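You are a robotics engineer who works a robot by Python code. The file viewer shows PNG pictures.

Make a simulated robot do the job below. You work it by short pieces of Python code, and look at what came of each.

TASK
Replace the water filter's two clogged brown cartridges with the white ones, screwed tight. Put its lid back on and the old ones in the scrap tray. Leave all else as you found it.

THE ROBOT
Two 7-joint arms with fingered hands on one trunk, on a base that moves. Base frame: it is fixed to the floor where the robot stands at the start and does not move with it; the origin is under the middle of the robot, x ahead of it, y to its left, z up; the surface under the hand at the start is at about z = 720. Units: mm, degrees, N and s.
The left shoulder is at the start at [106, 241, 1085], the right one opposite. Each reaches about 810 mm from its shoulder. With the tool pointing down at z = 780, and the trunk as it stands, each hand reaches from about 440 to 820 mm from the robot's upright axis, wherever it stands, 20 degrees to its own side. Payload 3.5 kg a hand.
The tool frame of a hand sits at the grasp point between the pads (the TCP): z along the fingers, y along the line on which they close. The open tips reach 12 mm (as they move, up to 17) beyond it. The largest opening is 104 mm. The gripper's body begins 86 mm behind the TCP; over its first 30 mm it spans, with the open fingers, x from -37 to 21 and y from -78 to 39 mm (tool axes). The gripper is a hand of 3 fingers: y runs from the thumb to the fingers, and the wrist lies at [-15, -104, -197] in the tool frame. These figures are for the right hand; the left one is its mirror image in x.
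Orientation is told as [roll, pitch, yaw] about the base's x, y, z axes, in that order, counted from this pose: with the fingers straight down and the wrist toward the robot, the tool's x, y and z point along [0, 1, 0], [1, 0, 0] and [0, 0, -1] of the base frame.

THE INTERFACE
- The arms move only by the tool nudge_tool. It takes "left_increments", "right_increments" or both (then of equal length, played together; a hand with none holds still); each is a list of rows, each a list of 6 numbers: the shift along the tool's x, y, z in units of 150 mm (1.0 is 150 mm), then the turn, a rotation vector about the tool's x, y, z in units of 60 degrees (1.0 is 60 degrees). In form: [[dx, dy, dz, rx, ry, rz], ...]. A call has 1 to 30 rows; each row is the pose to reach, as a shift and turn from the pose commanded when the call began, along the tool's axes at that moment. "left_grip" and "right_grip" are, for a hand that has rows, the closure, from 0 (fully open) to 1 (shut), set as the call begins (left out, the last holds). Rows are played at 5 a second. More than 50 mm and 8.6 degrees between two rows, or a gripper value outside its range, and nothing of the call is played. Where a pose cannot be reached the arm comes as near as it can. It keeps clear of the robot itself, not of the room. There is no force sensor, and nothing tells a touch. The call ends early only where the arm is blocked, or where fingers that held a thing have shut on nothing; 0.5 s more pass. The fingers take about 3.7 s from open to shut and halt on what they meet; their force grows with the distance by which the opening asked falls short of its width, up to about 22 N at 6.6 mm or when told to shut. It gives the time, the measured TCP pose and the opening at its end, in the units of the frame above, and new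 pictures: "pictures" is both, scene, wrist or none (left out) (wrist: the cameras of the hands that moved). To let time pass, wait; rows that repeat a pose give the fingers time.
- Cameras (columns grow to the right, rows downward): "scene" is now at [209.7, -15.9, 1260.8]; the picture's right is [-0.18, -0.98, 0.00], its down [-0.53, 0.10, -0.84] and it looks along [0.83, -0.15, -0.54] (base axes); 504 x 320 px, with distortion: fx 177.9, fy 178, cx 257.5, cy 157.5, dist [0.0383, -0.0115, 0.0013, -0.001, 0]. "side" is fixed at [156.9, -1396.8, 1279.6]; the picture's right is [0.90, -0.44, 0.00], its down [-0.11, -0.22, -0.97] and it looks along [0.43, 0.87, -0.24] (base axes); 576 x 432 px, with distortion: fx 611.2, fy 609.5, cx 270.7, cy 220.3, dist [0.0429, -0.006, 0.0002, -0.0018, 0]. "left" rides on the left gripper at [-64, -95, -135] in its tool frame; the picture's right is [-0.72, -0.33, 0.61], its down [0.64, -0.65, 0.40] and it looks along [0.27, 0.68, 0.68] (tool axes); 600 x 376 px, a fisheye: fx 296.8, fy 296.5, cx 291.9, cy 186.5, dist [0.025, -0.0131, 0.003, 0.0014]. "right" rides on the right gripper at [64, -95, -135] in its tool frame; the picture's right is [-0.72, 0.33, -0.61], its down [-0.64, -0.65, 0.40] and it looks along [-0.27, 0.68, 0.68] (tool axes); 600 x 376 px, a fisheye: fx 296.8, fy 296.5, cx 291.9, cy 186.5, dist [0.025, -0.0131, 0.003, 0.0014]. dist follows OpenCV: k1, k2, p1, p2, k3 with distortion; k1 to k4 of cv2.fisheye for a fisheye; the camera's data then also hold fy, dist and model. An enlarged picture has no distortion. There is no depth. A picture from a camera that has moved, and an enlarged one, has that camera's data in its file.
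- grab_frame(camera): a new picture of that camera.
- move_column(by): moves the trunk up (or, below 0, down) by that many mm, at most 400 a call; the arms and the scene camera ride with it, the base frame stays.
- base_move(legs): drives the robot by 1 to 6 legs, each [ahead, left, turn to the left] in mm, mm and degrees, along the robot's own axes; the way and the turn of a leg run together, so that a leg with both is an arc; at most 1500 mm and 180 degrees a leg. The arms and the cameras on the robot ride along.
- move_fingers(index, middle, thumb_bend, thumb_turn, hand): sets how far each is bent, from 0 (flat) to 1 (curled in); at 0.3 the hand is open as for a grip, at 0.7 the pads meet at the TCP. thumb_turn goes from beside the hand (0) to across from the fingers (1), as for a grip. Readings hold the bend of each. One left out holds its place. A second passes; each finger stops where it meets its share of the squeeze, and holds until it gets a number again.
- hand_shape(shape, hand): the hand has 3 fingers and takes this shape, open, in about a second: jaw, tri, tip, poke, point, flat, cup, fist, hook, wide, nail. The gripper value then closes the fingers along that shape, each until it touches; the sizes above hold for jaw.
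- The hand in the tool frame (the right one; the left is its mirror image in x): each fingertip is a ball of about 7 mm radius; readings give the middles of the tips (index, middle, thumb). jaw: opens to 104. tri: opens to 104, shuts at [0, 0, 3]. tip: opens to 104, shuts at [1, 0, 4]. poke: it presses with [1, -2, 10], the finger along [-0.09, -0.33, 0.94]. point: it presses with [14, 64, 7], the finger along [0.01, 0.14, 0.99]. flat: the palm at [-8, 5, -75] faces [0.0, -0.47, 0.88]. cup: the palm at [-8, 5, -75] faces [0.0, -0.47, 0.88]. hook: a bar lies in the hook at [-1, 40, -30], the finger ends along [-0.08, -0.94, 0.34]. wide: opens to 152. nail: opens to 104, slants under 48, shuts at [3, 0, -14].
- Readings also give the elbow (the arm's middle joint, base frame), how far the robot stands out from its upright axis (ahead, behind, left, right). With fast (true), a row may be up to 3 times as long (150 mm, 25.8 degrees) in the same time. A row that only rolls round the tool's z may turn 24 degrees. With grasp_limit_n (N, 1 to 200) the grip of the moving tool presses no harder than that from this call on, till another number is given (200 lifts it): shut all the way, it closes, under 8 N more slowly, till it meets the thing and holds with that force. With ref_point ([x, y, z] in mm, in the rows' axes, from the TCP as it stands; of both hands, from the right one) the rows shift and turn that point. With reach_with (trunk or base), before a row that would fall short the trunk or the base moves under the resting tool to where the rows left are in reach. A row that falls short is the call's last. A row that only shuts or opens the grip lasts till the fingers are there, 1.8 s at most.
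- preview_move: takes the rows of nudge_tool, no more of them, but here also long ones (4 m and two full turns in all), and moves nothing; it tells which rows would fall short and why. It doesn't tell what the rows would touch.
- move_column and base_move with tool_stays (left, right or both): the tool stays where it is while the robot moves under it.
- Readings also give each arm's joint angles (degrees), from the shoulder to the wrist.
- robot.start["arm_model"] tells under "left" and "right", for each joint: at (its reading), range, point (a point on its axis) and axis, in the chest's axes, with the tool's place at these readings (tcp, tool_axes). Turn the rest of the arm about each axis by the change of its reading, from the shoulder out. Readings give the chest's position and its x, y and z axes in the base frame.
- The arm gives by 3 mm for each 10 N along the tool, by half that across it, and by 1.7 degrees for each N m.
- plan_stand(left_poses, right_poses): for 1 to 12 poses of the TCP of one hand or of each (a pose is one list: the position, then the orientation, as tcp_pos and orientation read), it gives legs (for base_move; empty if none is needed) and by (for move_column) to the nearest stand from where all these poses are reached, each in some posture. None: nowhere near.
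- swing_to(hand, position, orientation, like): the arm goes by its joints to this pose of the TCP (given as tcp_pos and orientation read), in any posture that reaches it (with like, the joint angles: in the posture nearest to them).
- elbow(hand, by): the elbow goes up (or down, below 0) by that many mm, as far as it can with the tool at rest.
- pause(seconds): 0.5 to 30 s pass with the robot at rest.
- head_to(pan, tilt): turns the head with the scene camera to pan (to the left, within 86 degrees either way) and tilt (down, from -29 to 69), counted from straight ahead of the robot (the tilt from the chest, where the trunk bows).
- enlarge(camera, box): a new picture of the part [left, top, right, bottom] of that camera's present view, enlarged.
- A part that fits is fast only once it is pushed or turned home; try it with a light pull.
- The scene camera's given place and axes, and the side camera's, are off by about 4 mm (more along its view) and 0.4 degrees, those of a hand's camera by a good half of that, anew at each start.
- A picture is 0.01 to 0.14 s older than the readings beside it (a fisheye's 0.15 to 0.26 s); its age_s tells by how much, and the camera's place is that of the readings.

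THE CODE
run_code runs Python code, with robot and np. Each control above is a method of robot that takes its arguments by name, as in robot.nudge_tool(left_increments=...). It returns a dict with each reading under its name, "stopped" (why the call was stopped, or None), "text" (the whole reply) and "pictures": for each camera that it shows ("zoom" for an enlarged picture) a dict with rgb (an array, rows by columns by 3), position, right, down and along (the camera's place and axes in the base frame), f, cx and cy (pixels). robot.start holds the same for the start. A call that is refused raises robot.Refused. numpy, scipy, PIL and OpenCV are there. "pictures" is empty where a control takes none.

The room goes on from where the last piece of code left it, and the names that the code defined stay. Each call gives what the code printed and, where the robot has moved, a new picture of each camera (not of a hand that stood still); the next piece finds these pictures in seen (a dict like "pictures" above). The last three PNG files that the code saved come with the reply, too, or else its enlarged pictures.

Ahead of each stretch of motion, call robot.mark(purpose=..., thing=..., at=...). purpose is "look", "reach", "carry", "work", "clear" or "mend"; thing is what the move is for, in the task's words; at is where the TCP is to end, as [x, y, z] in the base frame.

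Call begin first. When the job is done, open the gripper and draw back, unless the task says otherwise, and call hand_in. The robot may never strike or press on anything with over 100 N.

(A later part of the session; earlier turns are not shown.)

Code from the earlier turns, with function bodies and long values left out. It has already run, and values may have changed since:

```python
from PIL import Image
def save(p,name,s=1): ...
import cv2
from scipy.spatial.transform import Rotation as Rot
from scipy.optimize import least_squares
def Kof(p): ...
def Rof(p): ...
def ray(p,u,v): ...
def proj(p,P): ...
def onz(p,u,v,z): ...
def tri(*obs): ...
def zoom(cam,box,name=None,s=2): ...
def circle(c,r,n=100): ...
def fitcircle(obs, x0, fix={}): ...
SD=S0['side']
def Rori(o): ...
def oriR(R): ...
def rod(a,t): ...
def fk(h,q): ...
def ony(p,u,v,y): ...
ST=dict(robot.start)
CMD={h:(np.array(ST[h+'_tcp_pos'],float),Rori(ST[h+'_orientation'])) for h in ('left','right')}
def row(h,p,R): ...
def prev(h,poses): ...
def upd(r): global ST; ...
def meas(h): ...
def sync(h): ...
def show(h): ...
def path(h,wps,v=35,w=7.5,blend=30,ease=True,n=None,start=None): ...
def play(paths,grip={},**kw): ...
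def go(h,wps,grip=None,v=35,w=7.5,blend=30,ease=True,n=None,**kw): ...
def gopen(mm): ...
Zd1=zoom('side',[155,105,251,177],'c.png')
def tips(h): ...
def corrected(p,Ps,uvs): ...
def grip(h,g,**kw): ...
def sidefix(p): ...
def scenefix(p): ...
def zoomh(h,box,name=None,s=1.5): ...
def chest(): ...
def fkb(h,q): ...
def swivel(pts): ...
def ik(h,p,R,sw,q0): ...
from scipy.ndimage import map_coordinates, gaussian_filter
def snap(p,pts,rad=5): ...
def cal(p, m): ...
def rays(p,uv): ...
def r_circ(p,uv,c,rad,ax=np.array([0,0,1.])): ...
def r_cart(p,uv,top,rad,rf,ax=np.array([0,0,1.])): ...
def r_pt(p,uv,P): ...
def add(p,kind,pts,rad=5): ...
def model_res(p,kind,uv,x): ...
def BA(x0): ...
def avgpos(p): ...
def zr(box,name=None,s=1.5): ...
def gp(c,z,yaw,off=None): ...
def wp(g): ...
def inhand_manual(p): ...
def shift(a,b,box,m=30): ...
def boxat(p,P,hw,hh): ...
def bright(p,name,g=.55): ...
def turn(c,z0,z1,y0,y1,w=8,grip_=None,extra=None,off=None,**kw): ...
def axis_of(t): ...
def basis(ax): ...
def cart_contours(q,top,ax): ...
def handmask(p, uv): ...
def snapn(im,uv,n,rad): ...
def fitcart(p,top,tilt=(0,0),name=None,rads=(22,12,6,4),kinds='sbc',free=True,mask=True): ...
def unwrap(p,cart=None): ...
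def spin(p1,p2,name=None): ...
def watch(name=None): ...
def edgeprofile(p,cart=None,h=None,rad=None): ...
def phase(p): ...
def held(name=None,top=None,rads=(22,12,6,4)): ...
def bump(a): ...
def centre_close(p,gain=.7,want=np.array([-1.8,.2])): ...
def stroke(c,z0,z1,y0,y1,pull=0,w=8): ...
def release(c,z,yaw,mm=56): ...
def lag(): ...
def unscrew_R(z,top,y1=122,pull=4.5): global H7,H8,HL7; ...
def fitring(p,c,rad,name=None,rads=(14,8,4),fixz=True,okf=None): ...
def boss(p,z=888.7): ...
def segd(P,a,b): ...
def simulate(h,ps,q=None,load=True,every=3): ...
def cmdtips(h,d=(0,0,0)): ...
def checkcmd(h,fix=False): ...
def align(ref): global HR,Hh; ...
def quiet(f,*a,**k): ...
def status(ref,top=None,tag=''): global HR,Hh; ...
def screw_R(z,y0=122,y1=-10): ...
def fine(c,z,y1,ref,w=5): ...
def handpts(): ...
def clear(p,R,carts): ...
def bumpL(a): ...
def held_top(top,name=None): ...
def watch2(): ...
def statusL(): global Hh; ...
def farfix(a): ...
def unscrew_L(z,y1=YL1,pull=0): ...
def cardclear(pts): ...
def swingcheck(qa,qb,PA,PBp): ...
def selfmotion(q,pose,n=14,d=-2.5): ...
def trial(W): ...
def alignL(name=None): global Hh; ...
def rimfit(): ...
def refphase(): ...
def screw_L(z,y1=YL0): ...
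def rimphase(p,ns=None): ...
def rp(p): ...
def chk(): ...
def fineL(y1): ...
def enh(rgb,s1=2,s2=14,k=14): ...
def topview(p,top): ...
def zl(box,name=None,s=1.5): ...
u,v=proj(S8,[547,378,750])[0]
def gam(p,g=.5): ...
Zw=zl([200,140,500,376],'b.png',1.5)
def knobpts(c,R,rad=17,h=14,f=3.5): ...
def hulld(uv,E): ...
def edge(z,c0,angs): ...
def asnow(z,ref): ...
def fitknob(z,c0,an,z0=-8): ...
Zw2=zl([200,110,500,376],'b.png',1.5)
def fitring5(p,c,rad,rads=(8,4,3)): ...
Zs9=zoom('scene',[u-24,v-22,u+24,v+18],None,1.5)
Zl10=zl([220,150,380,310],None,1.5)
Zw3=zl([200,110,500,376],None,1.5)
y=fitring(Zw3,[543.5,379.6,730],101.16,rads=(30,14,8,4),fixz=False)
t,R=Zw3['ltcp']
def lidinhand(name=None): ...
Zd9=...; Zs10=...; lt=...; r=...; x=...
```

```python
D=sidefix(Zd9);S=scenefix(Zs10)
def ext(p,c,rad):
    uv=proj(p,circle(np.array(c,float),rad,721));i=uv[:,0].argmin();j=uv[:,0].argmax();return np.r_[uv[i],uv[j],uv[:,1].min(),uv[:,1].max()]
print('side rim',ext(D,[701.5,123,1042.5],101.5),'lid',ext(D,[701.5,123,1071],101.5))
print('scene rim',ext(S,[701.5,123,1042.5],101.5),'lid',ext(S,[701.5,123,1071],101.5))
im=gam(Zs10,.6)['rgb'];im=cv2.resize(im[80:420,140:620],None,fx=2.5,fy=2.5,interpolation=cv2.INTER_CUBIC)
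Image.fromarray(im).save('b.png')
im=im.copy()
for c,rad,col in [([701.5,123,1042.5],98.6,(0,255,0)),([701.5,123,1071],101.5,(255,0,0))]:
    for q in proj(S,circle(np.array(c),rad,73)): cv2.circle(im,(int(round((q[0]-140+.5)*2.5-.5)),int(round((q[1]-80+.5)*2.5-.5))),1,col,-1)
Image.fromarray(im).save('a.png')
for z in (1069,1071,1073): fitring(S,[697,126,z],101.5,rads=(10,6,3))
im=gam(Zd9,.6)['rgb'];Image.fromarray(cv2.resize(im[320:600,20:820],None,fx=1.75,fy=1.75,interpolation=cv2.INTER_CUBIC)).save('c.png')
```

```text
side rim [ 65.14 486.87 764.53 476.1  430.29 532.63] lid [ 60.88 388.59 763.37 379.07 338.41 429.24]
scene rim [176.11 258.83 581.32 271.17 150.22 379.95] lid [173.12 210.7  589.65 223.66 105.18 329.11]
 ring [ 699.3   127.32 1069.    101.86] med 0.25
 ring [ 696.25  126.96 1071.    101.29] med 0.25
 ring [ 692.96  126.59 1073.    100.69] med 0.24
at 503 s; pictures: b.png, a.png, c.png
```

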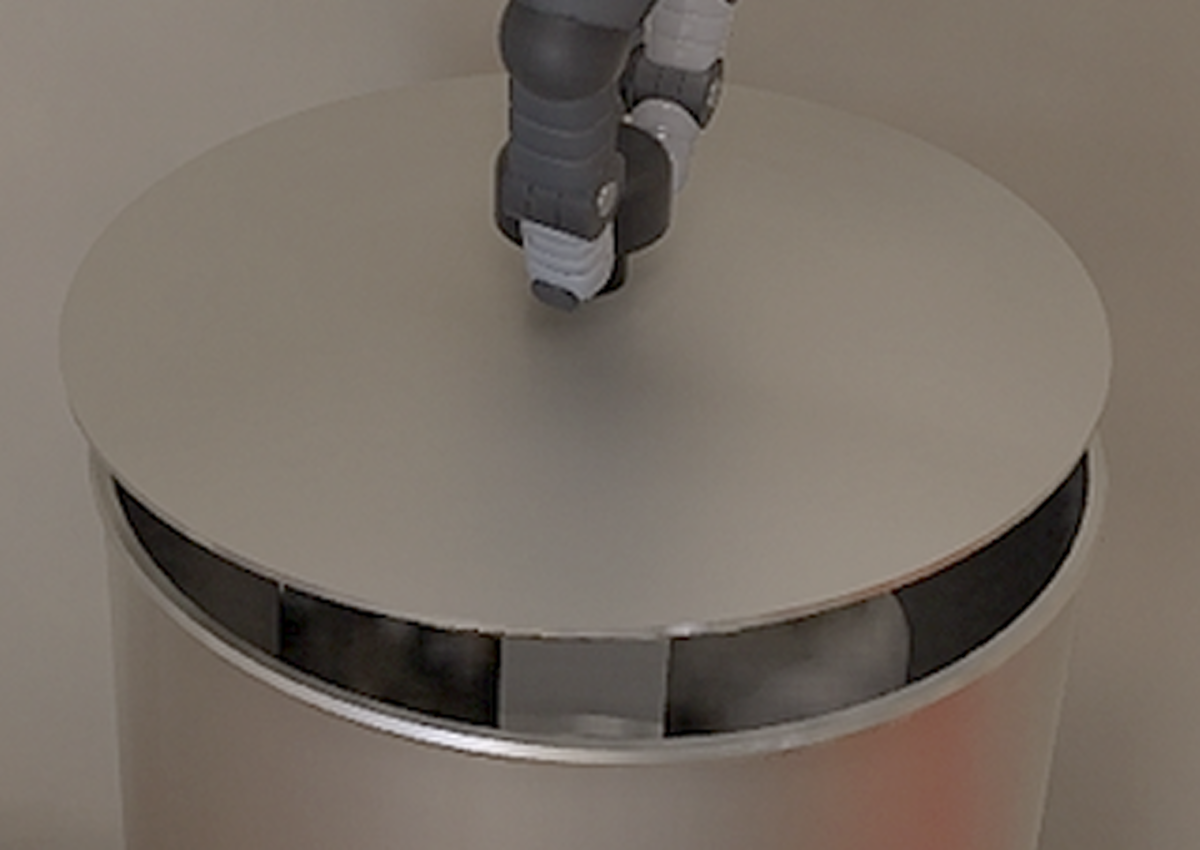

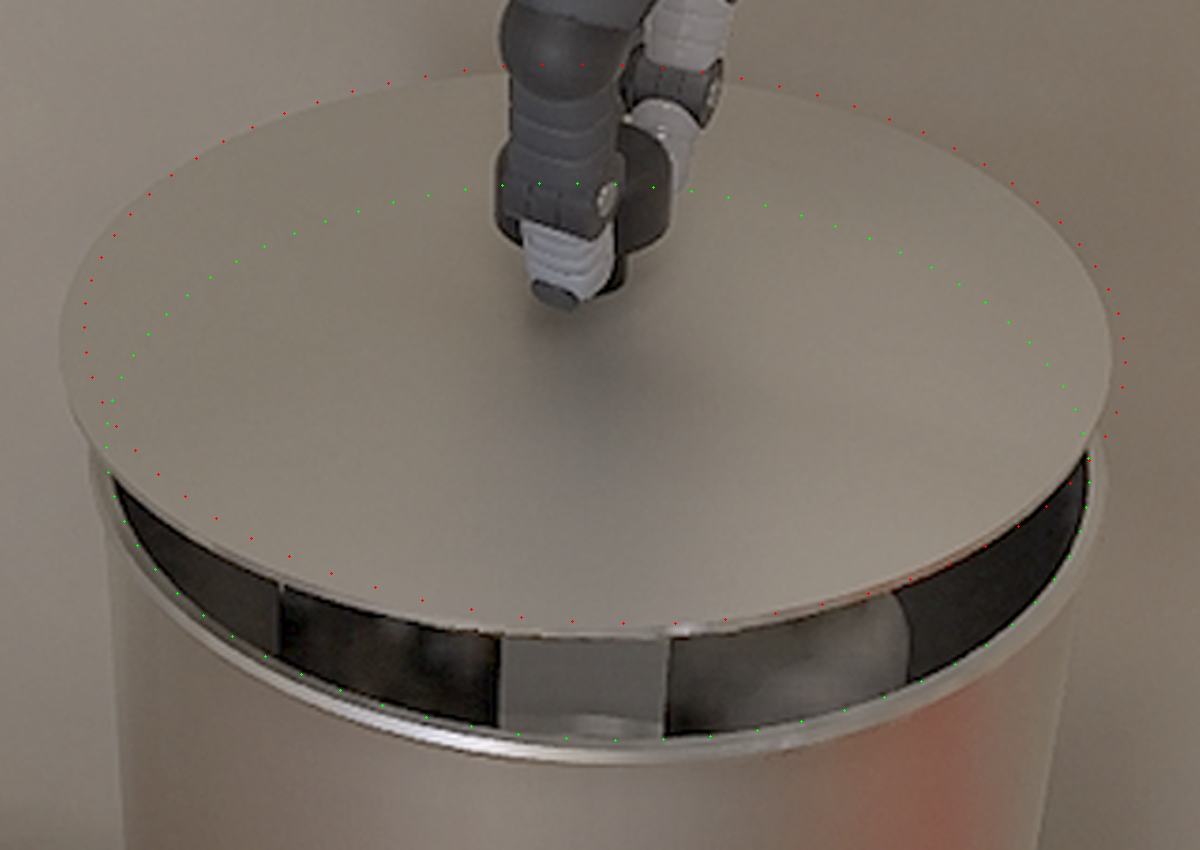

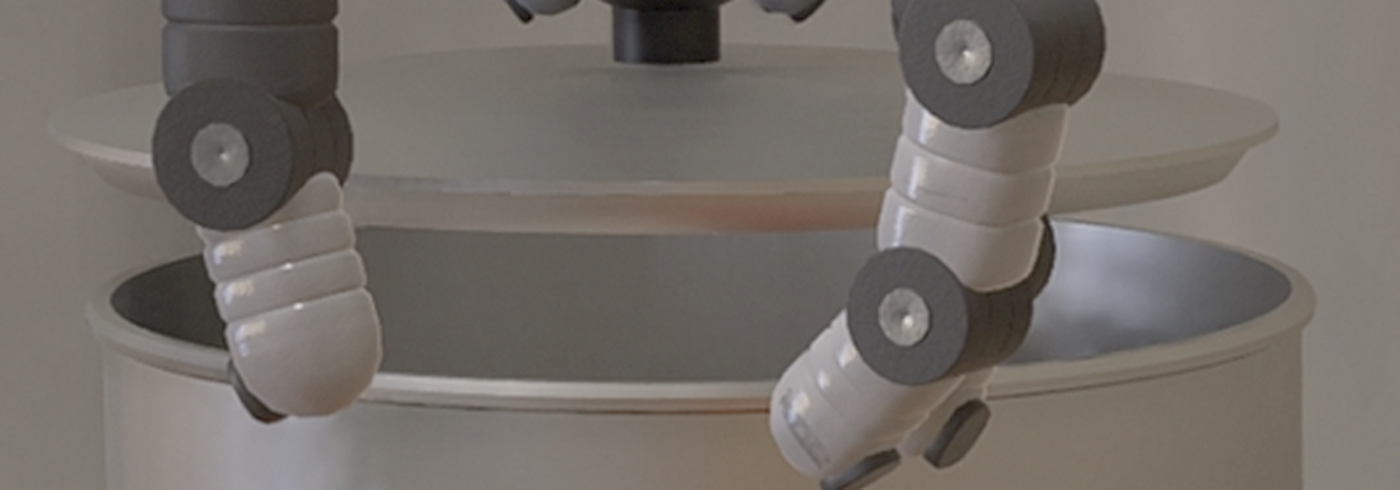

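```python
robot.mark(purpose='carry',thing='lid',at=[705,120,1076])
r=go('left',[[705,119.7,1088],[705,119.7,1076]],v=8,blend=5)
Zd10=zoom('side',[155,125,251,185],None,1.75);save(gam(Zd10,.6),'b.png')
Zs11=zoom('scene',[238,122,304,178],None,1.75);save(gam(Zs11,.6),'c.png')
x,lt=lidinhand('a.png')
S=scenefix(Zs11)
for z in (1047,1049,1051): fitring(S,[701,123,z],101.5,rads=(10,6,3))
```

```text
left t 504.3 pos [704.5, 119.1, 1075.5] ori [0.1, 0.1, -8.2] open 22.9 | cmd [ 705.   119.7 1076. ] [ 0.  0. -8.] 
   q [82.5, 17.2, -56.5, 64.5, 42.9, -79.8, 35.4] elbow [399.4, 318.7, 1191.8] tips [[-6.0, 16.9, 4.2], [9.6, 19.1, 4.0], [0.6, -21.4, 3.7]] stopped None
tcp avg [ 703.93  120.08 1075.32] minus cmd [-1.07  0.38 -0.68]
 ring [ 703.03  120.08 1047.93  101.16] med 0.27
 ring5 [ 703.16  120.84 1047.98   -1.46    0.79] med 0.05
lid in tool [ 0.6  -0.82 27.35]
 ring [ 703.87  121.66 1047.    103.12] med 0.3
 ring [ 701.43  122.85 1049.    101.15] med 0.28
 ring [ 698.53  122.53 1051.    100.65] med 0.35
at 504 s; pictures: scene, left, side, b.png, c.png, a.png
```

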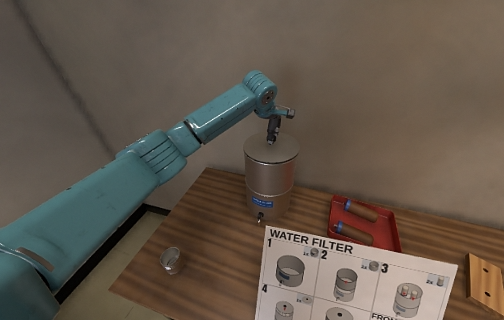

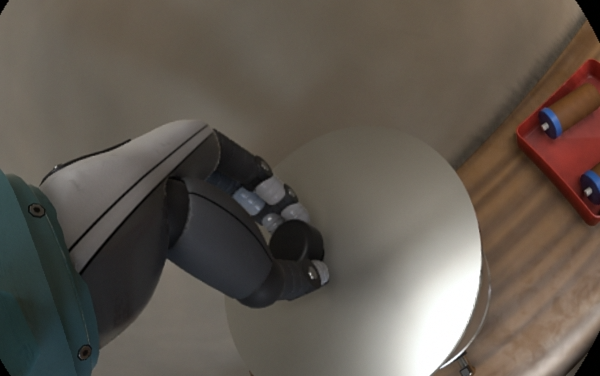

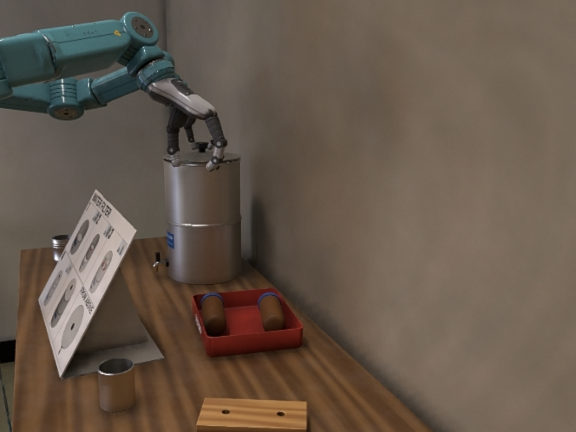

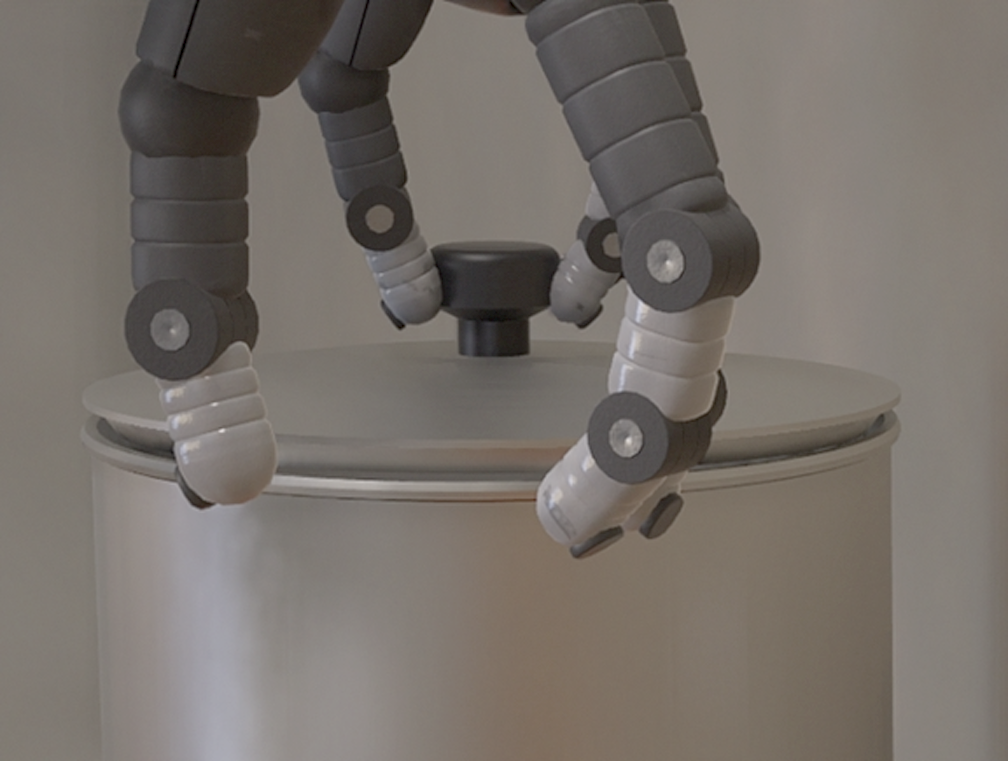

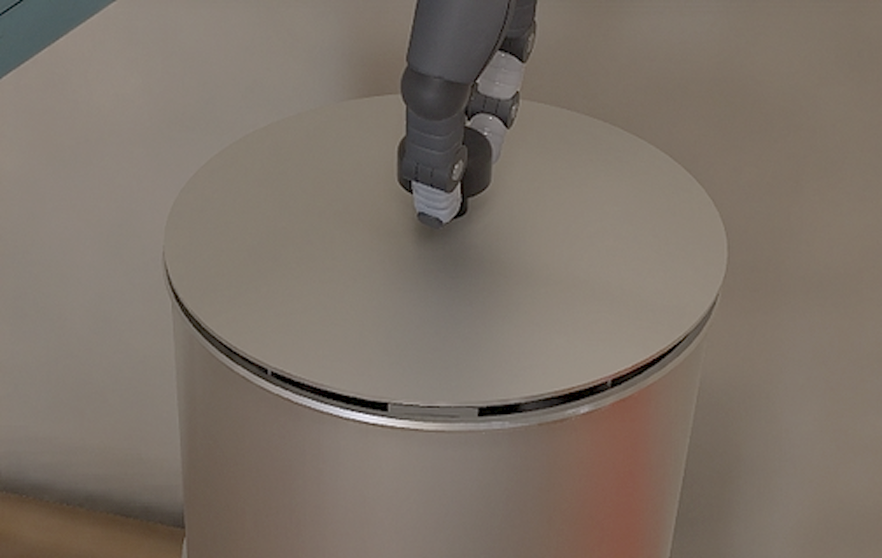

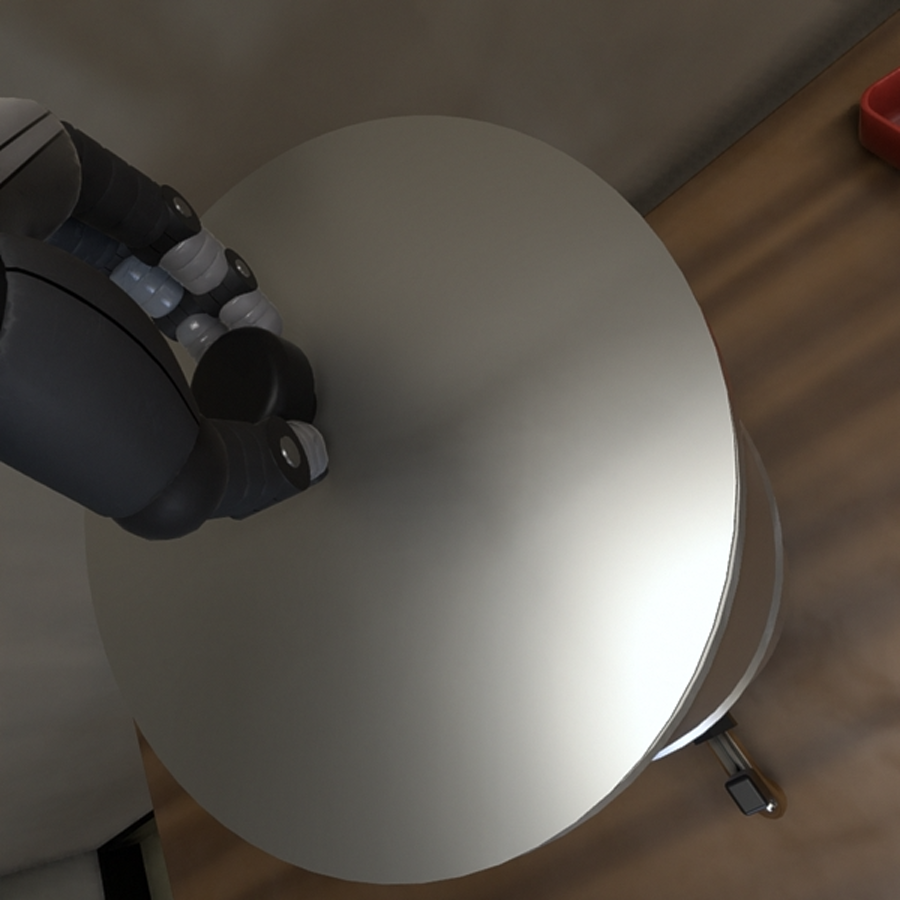

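```python
robot.mark(purpose='work',thing='lid',at=[705,120,1066])
r=go('left',[[704.6,119.9,1066]],v=4)
Zd11=zoom('side',[155,125,251,185],None,1.75);save(gam(Zd11,.6),'b.png')
Zs12=zoom('scene',[238,122,304,178],None,1.75);save(gam(Zs12,.6),'c.png')
x,lt=lidinhand()
save(gam(Zd1,.6),'a.png')
```

```text
left t 505.4 pos [704.5, 119.8, 1069.2] ori [0.0, -0.1, -8.0] open 22.8 | cmd [ 704.6  119.9 1066. ] [ 0.  0. -8.] 
   q [81.7, 17.5, -56.6, 64.8, 42.4, -79.0, 35.5] elbow [398.0, 321.3, 1185.0] tips [[-5.7, 16.3, 4.0], [9.6, 19.1, 4.0], [0.6, -21.4, 3.7]] stopped None
tcp avg [ 704.56  120.21 1069.78] minus cmd [-0.04  0.31  3.78]
 ring [ 704.6   120.6  1043.55  101.16] med 0.14
 ring5 [ 704.27  120.38 1042.92    0.56   -0.75] med 0.46
lid in tool [ 0.12 -0.36 26.87]
at 505 s; pictures: scene, left, side, b.png, c.png, a.png
```

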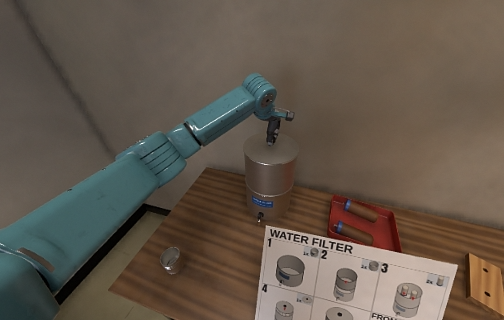

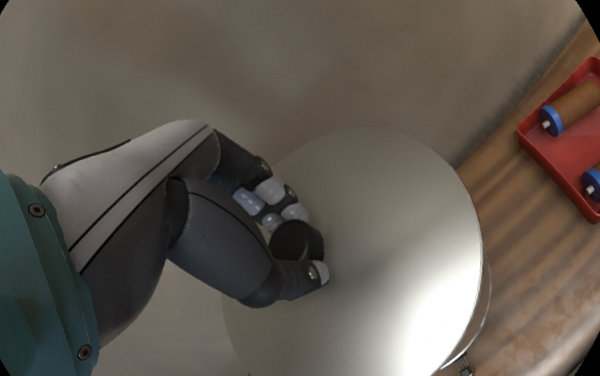

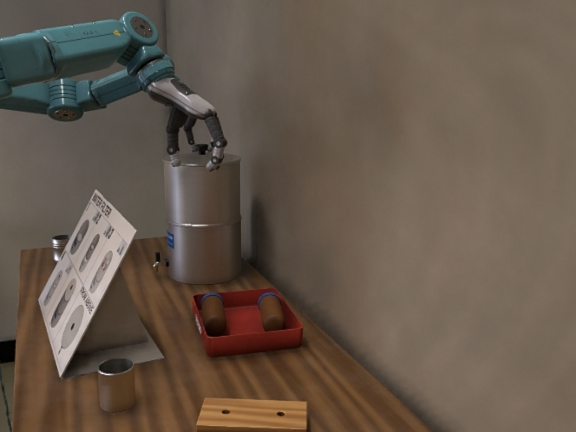

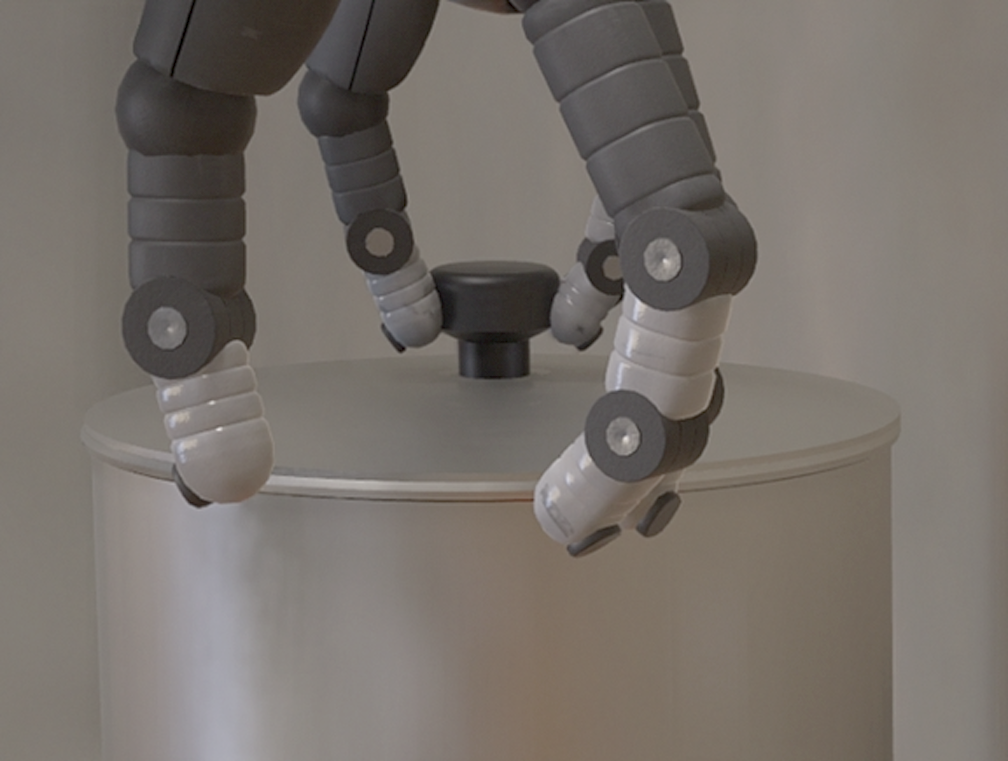

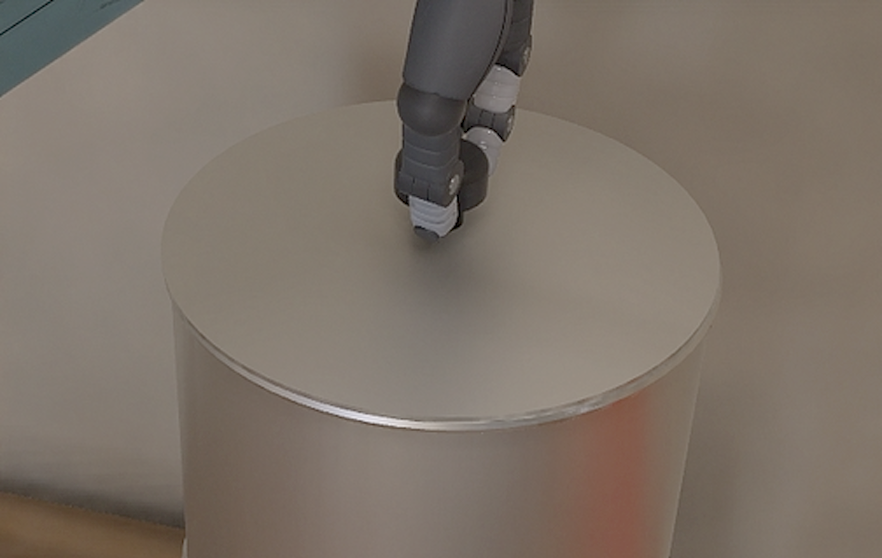

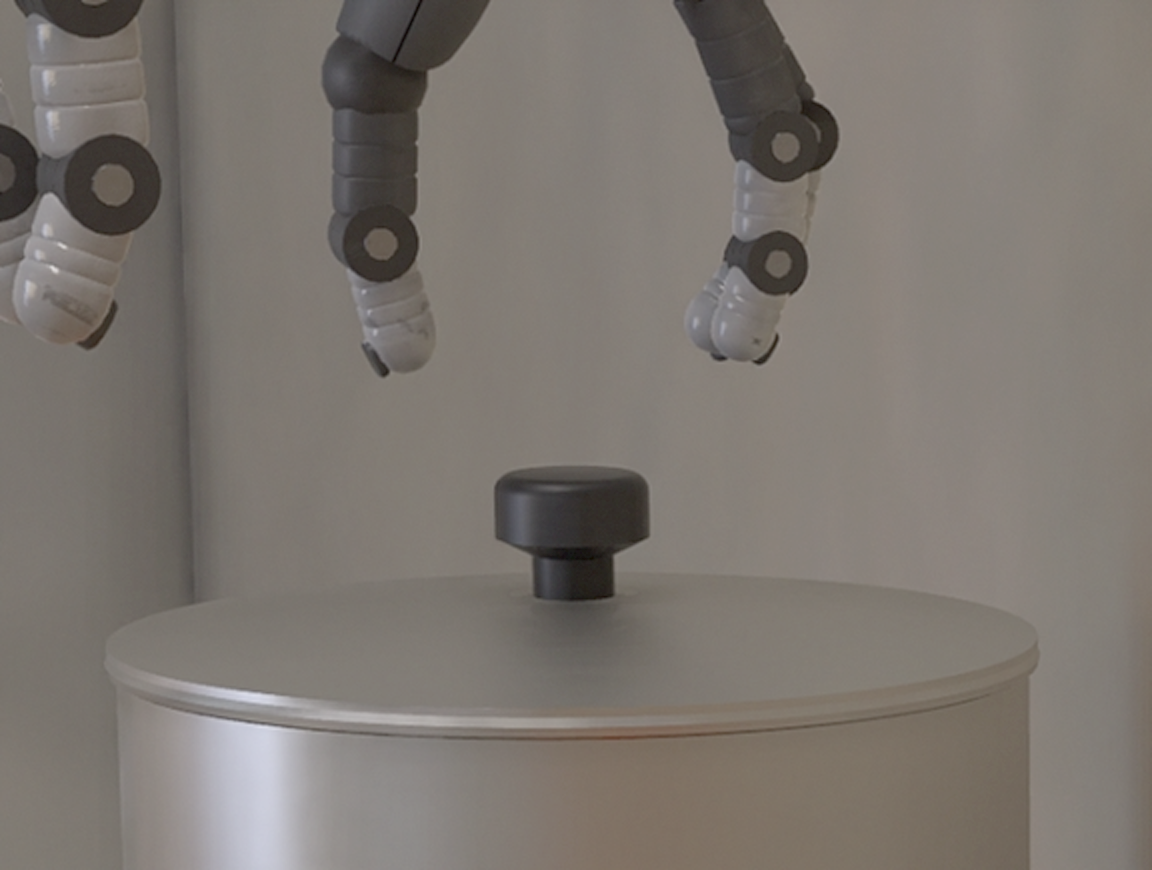

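```python
p0,R0=CMD['left']
a=[(p0+[0,0,z],R0) for z in (2,3,3.5,4,4.5,5.5)]
b=path('left',[[703,121,1120],[660,170,1128],[530,330,1125]],v=32,blend=25,start=a[-1])
rows=[row('left',*x) for x in a+b];print(len(rows))
pv=robot.preview_move(left_increments=rows);print(pv['text'][:600])
```

```text
18
every row is in reach
left fingertips at the last pose, as now bent (base frame): [[546.0, 323.0, 1121.0], [550.0, 338.0, 1121.0], [508.0, 333.0, 1122.0]]
at 505 s; pictures: scene, side
```

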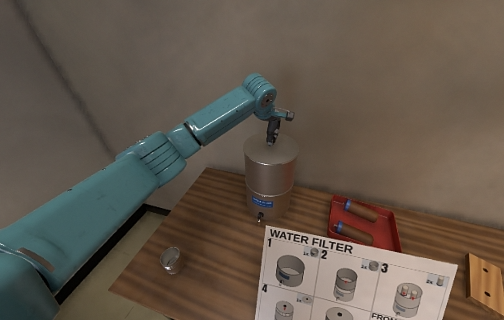

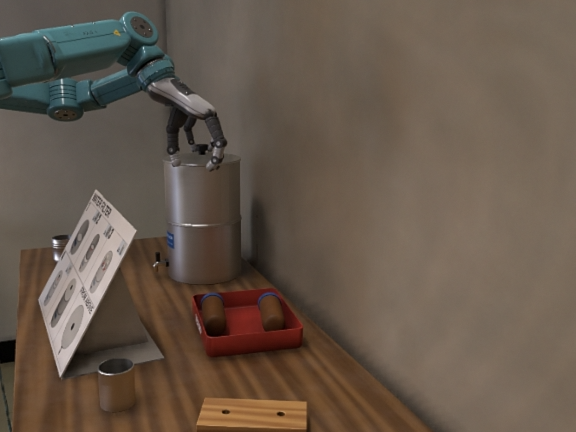

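```python
robot.mark(purpose='clear',thing='lid',at=[530,330,1125])
a=[(p0+[0,0,z],R0) for z in (1,2,3,3.5,4,4.5,5.5)]
r=play({'left':a+b},{'left':0.0})
Zd12=zoom('side',[140,130,320,370],None,1.5);save(gam(Zd12,.7),'a.png')
Zd13=zoom('side',[155,125,251,185],None,1.75);save(gam(Zd13,.6),'b.png')
Zs13=zoom('scene',[140,115,420,300],None,2.2);save(gam(Zs13,.7),'c.png')
```

```text
left t 511.7 pos [529.2, 329.9, 1126.6] ori [0.0, 0.0, -8.1] open 97.5 | cmd [ 530.  330. 1125.] [0. 0. 0.] 
   q [65.3, 66.5, -36.5, 118.8, 66.2, -89.8, 39.2] elbow [259.2, 539.2, 1193.3] tips [[-6.0, 58.6, 2.7], [10.5, 58.5, 3.9], [0.5, -58.8, 1.0]] stopped None
at 513 s; pictures: scene, left, side, a.png, b.png, c.png
```

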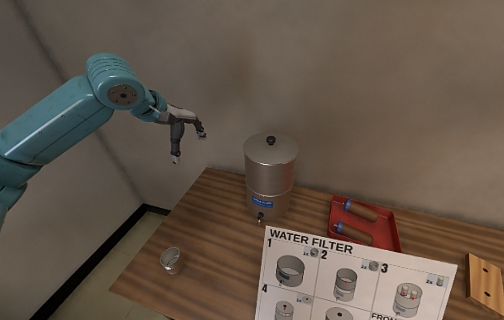

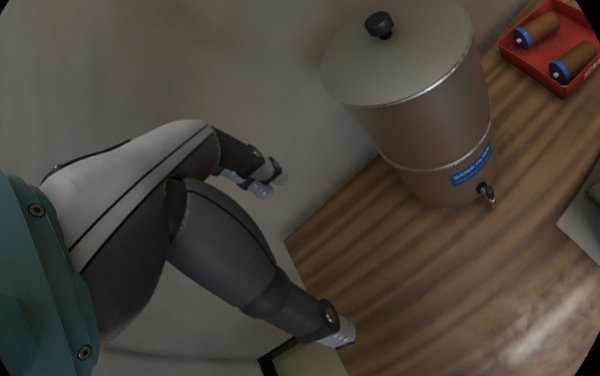

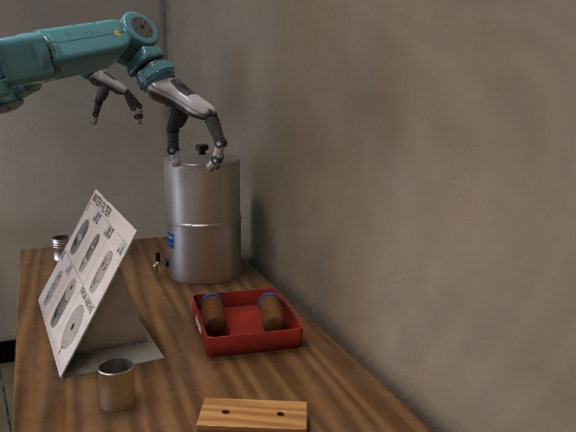

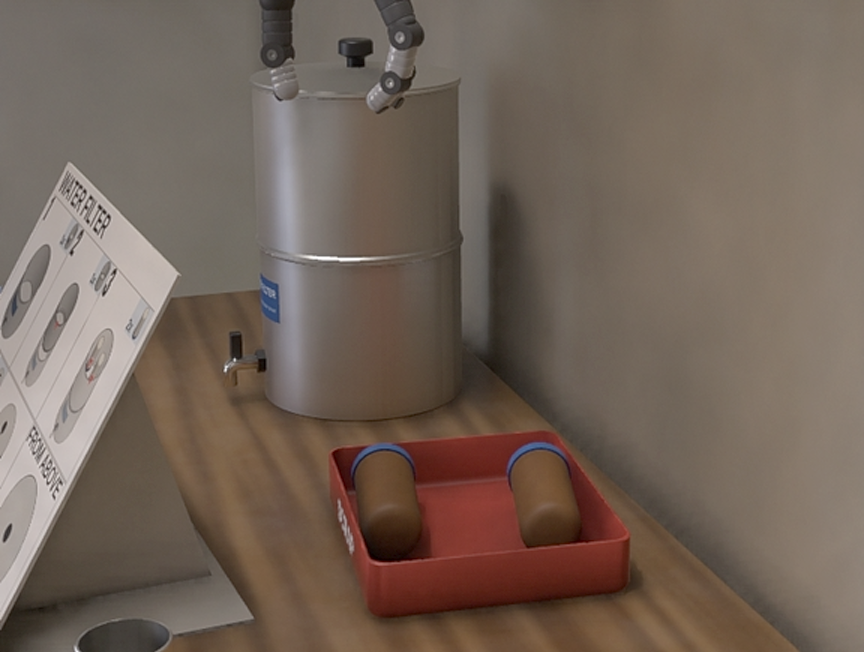

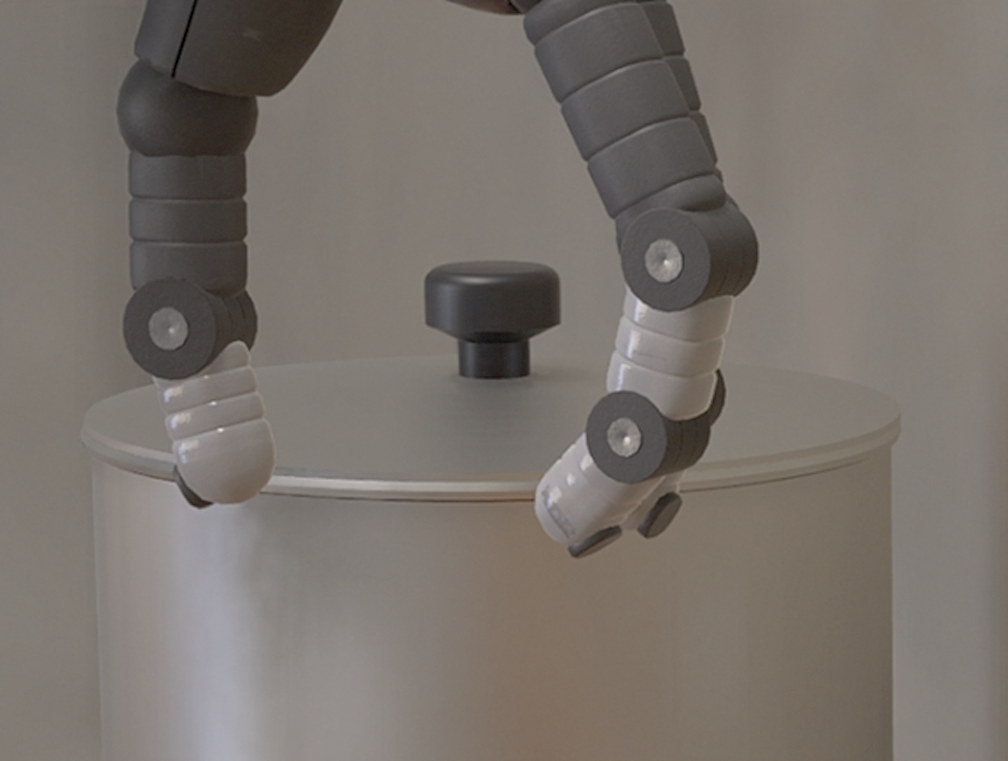

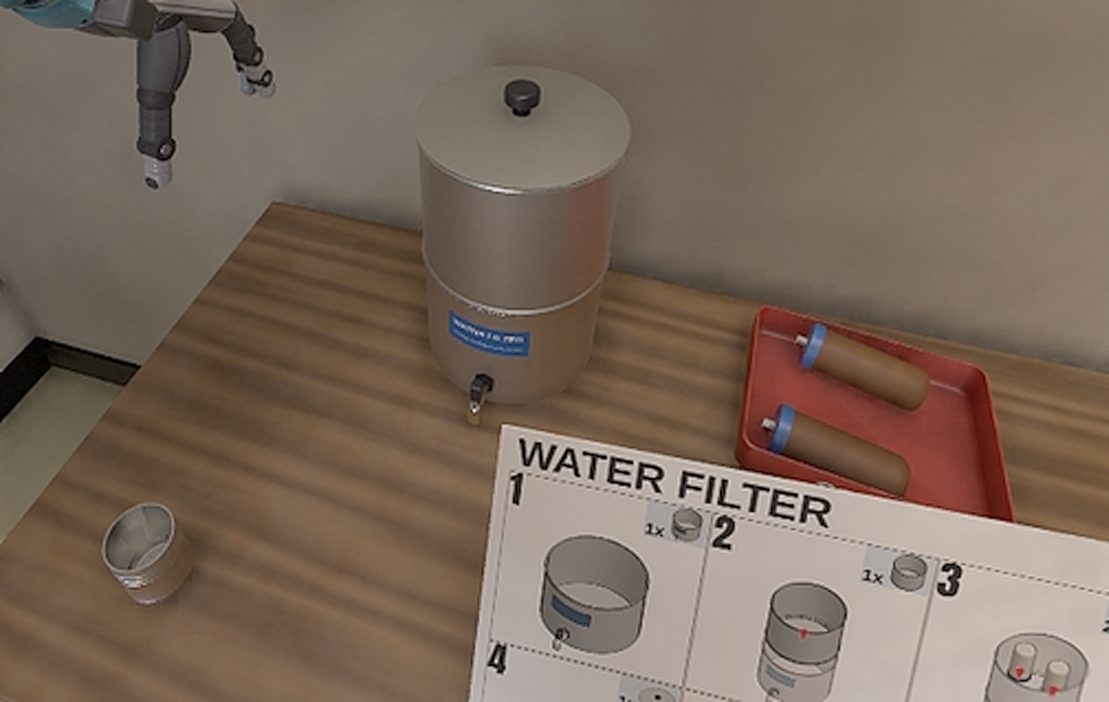

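```python
N=robot.grab_frame(camera='side')['pictures']['side']['rgb'];O=SD['rgb'] if isinstance(SD,dict) else SD
c=lambda a:cv2.resize(a[130:432,0:340],None,fx=2,fy=2,interpolation=cv2.INTER_CUBIC)
Image.fromarray(np.hstack([c(O),c(N)])).save('a.png')
Image.fromarray(c(np.clip(np.abs(N.astype(float)*O.mean()/N.mean()-O)*4,0,255).astype(np.uint8))).save('b.png')
```

```text
at 515 s; pictures: a.png, b.png
```

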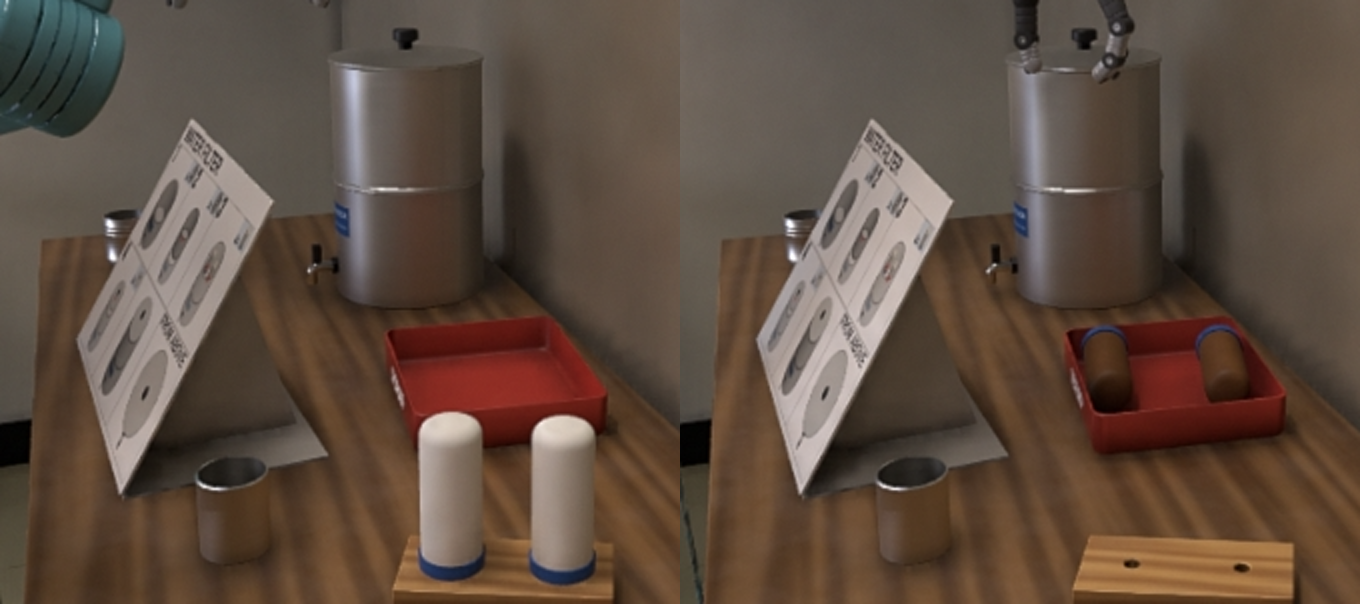

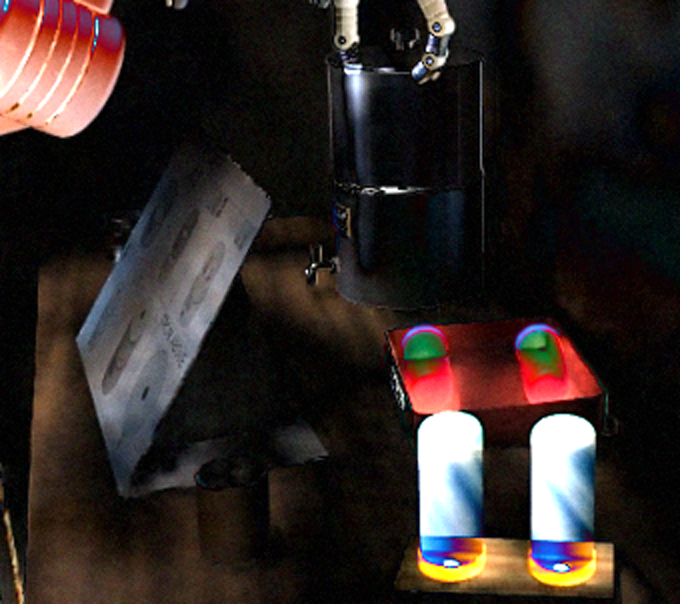

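Request:
hand_in()

```text
Handed in.
```

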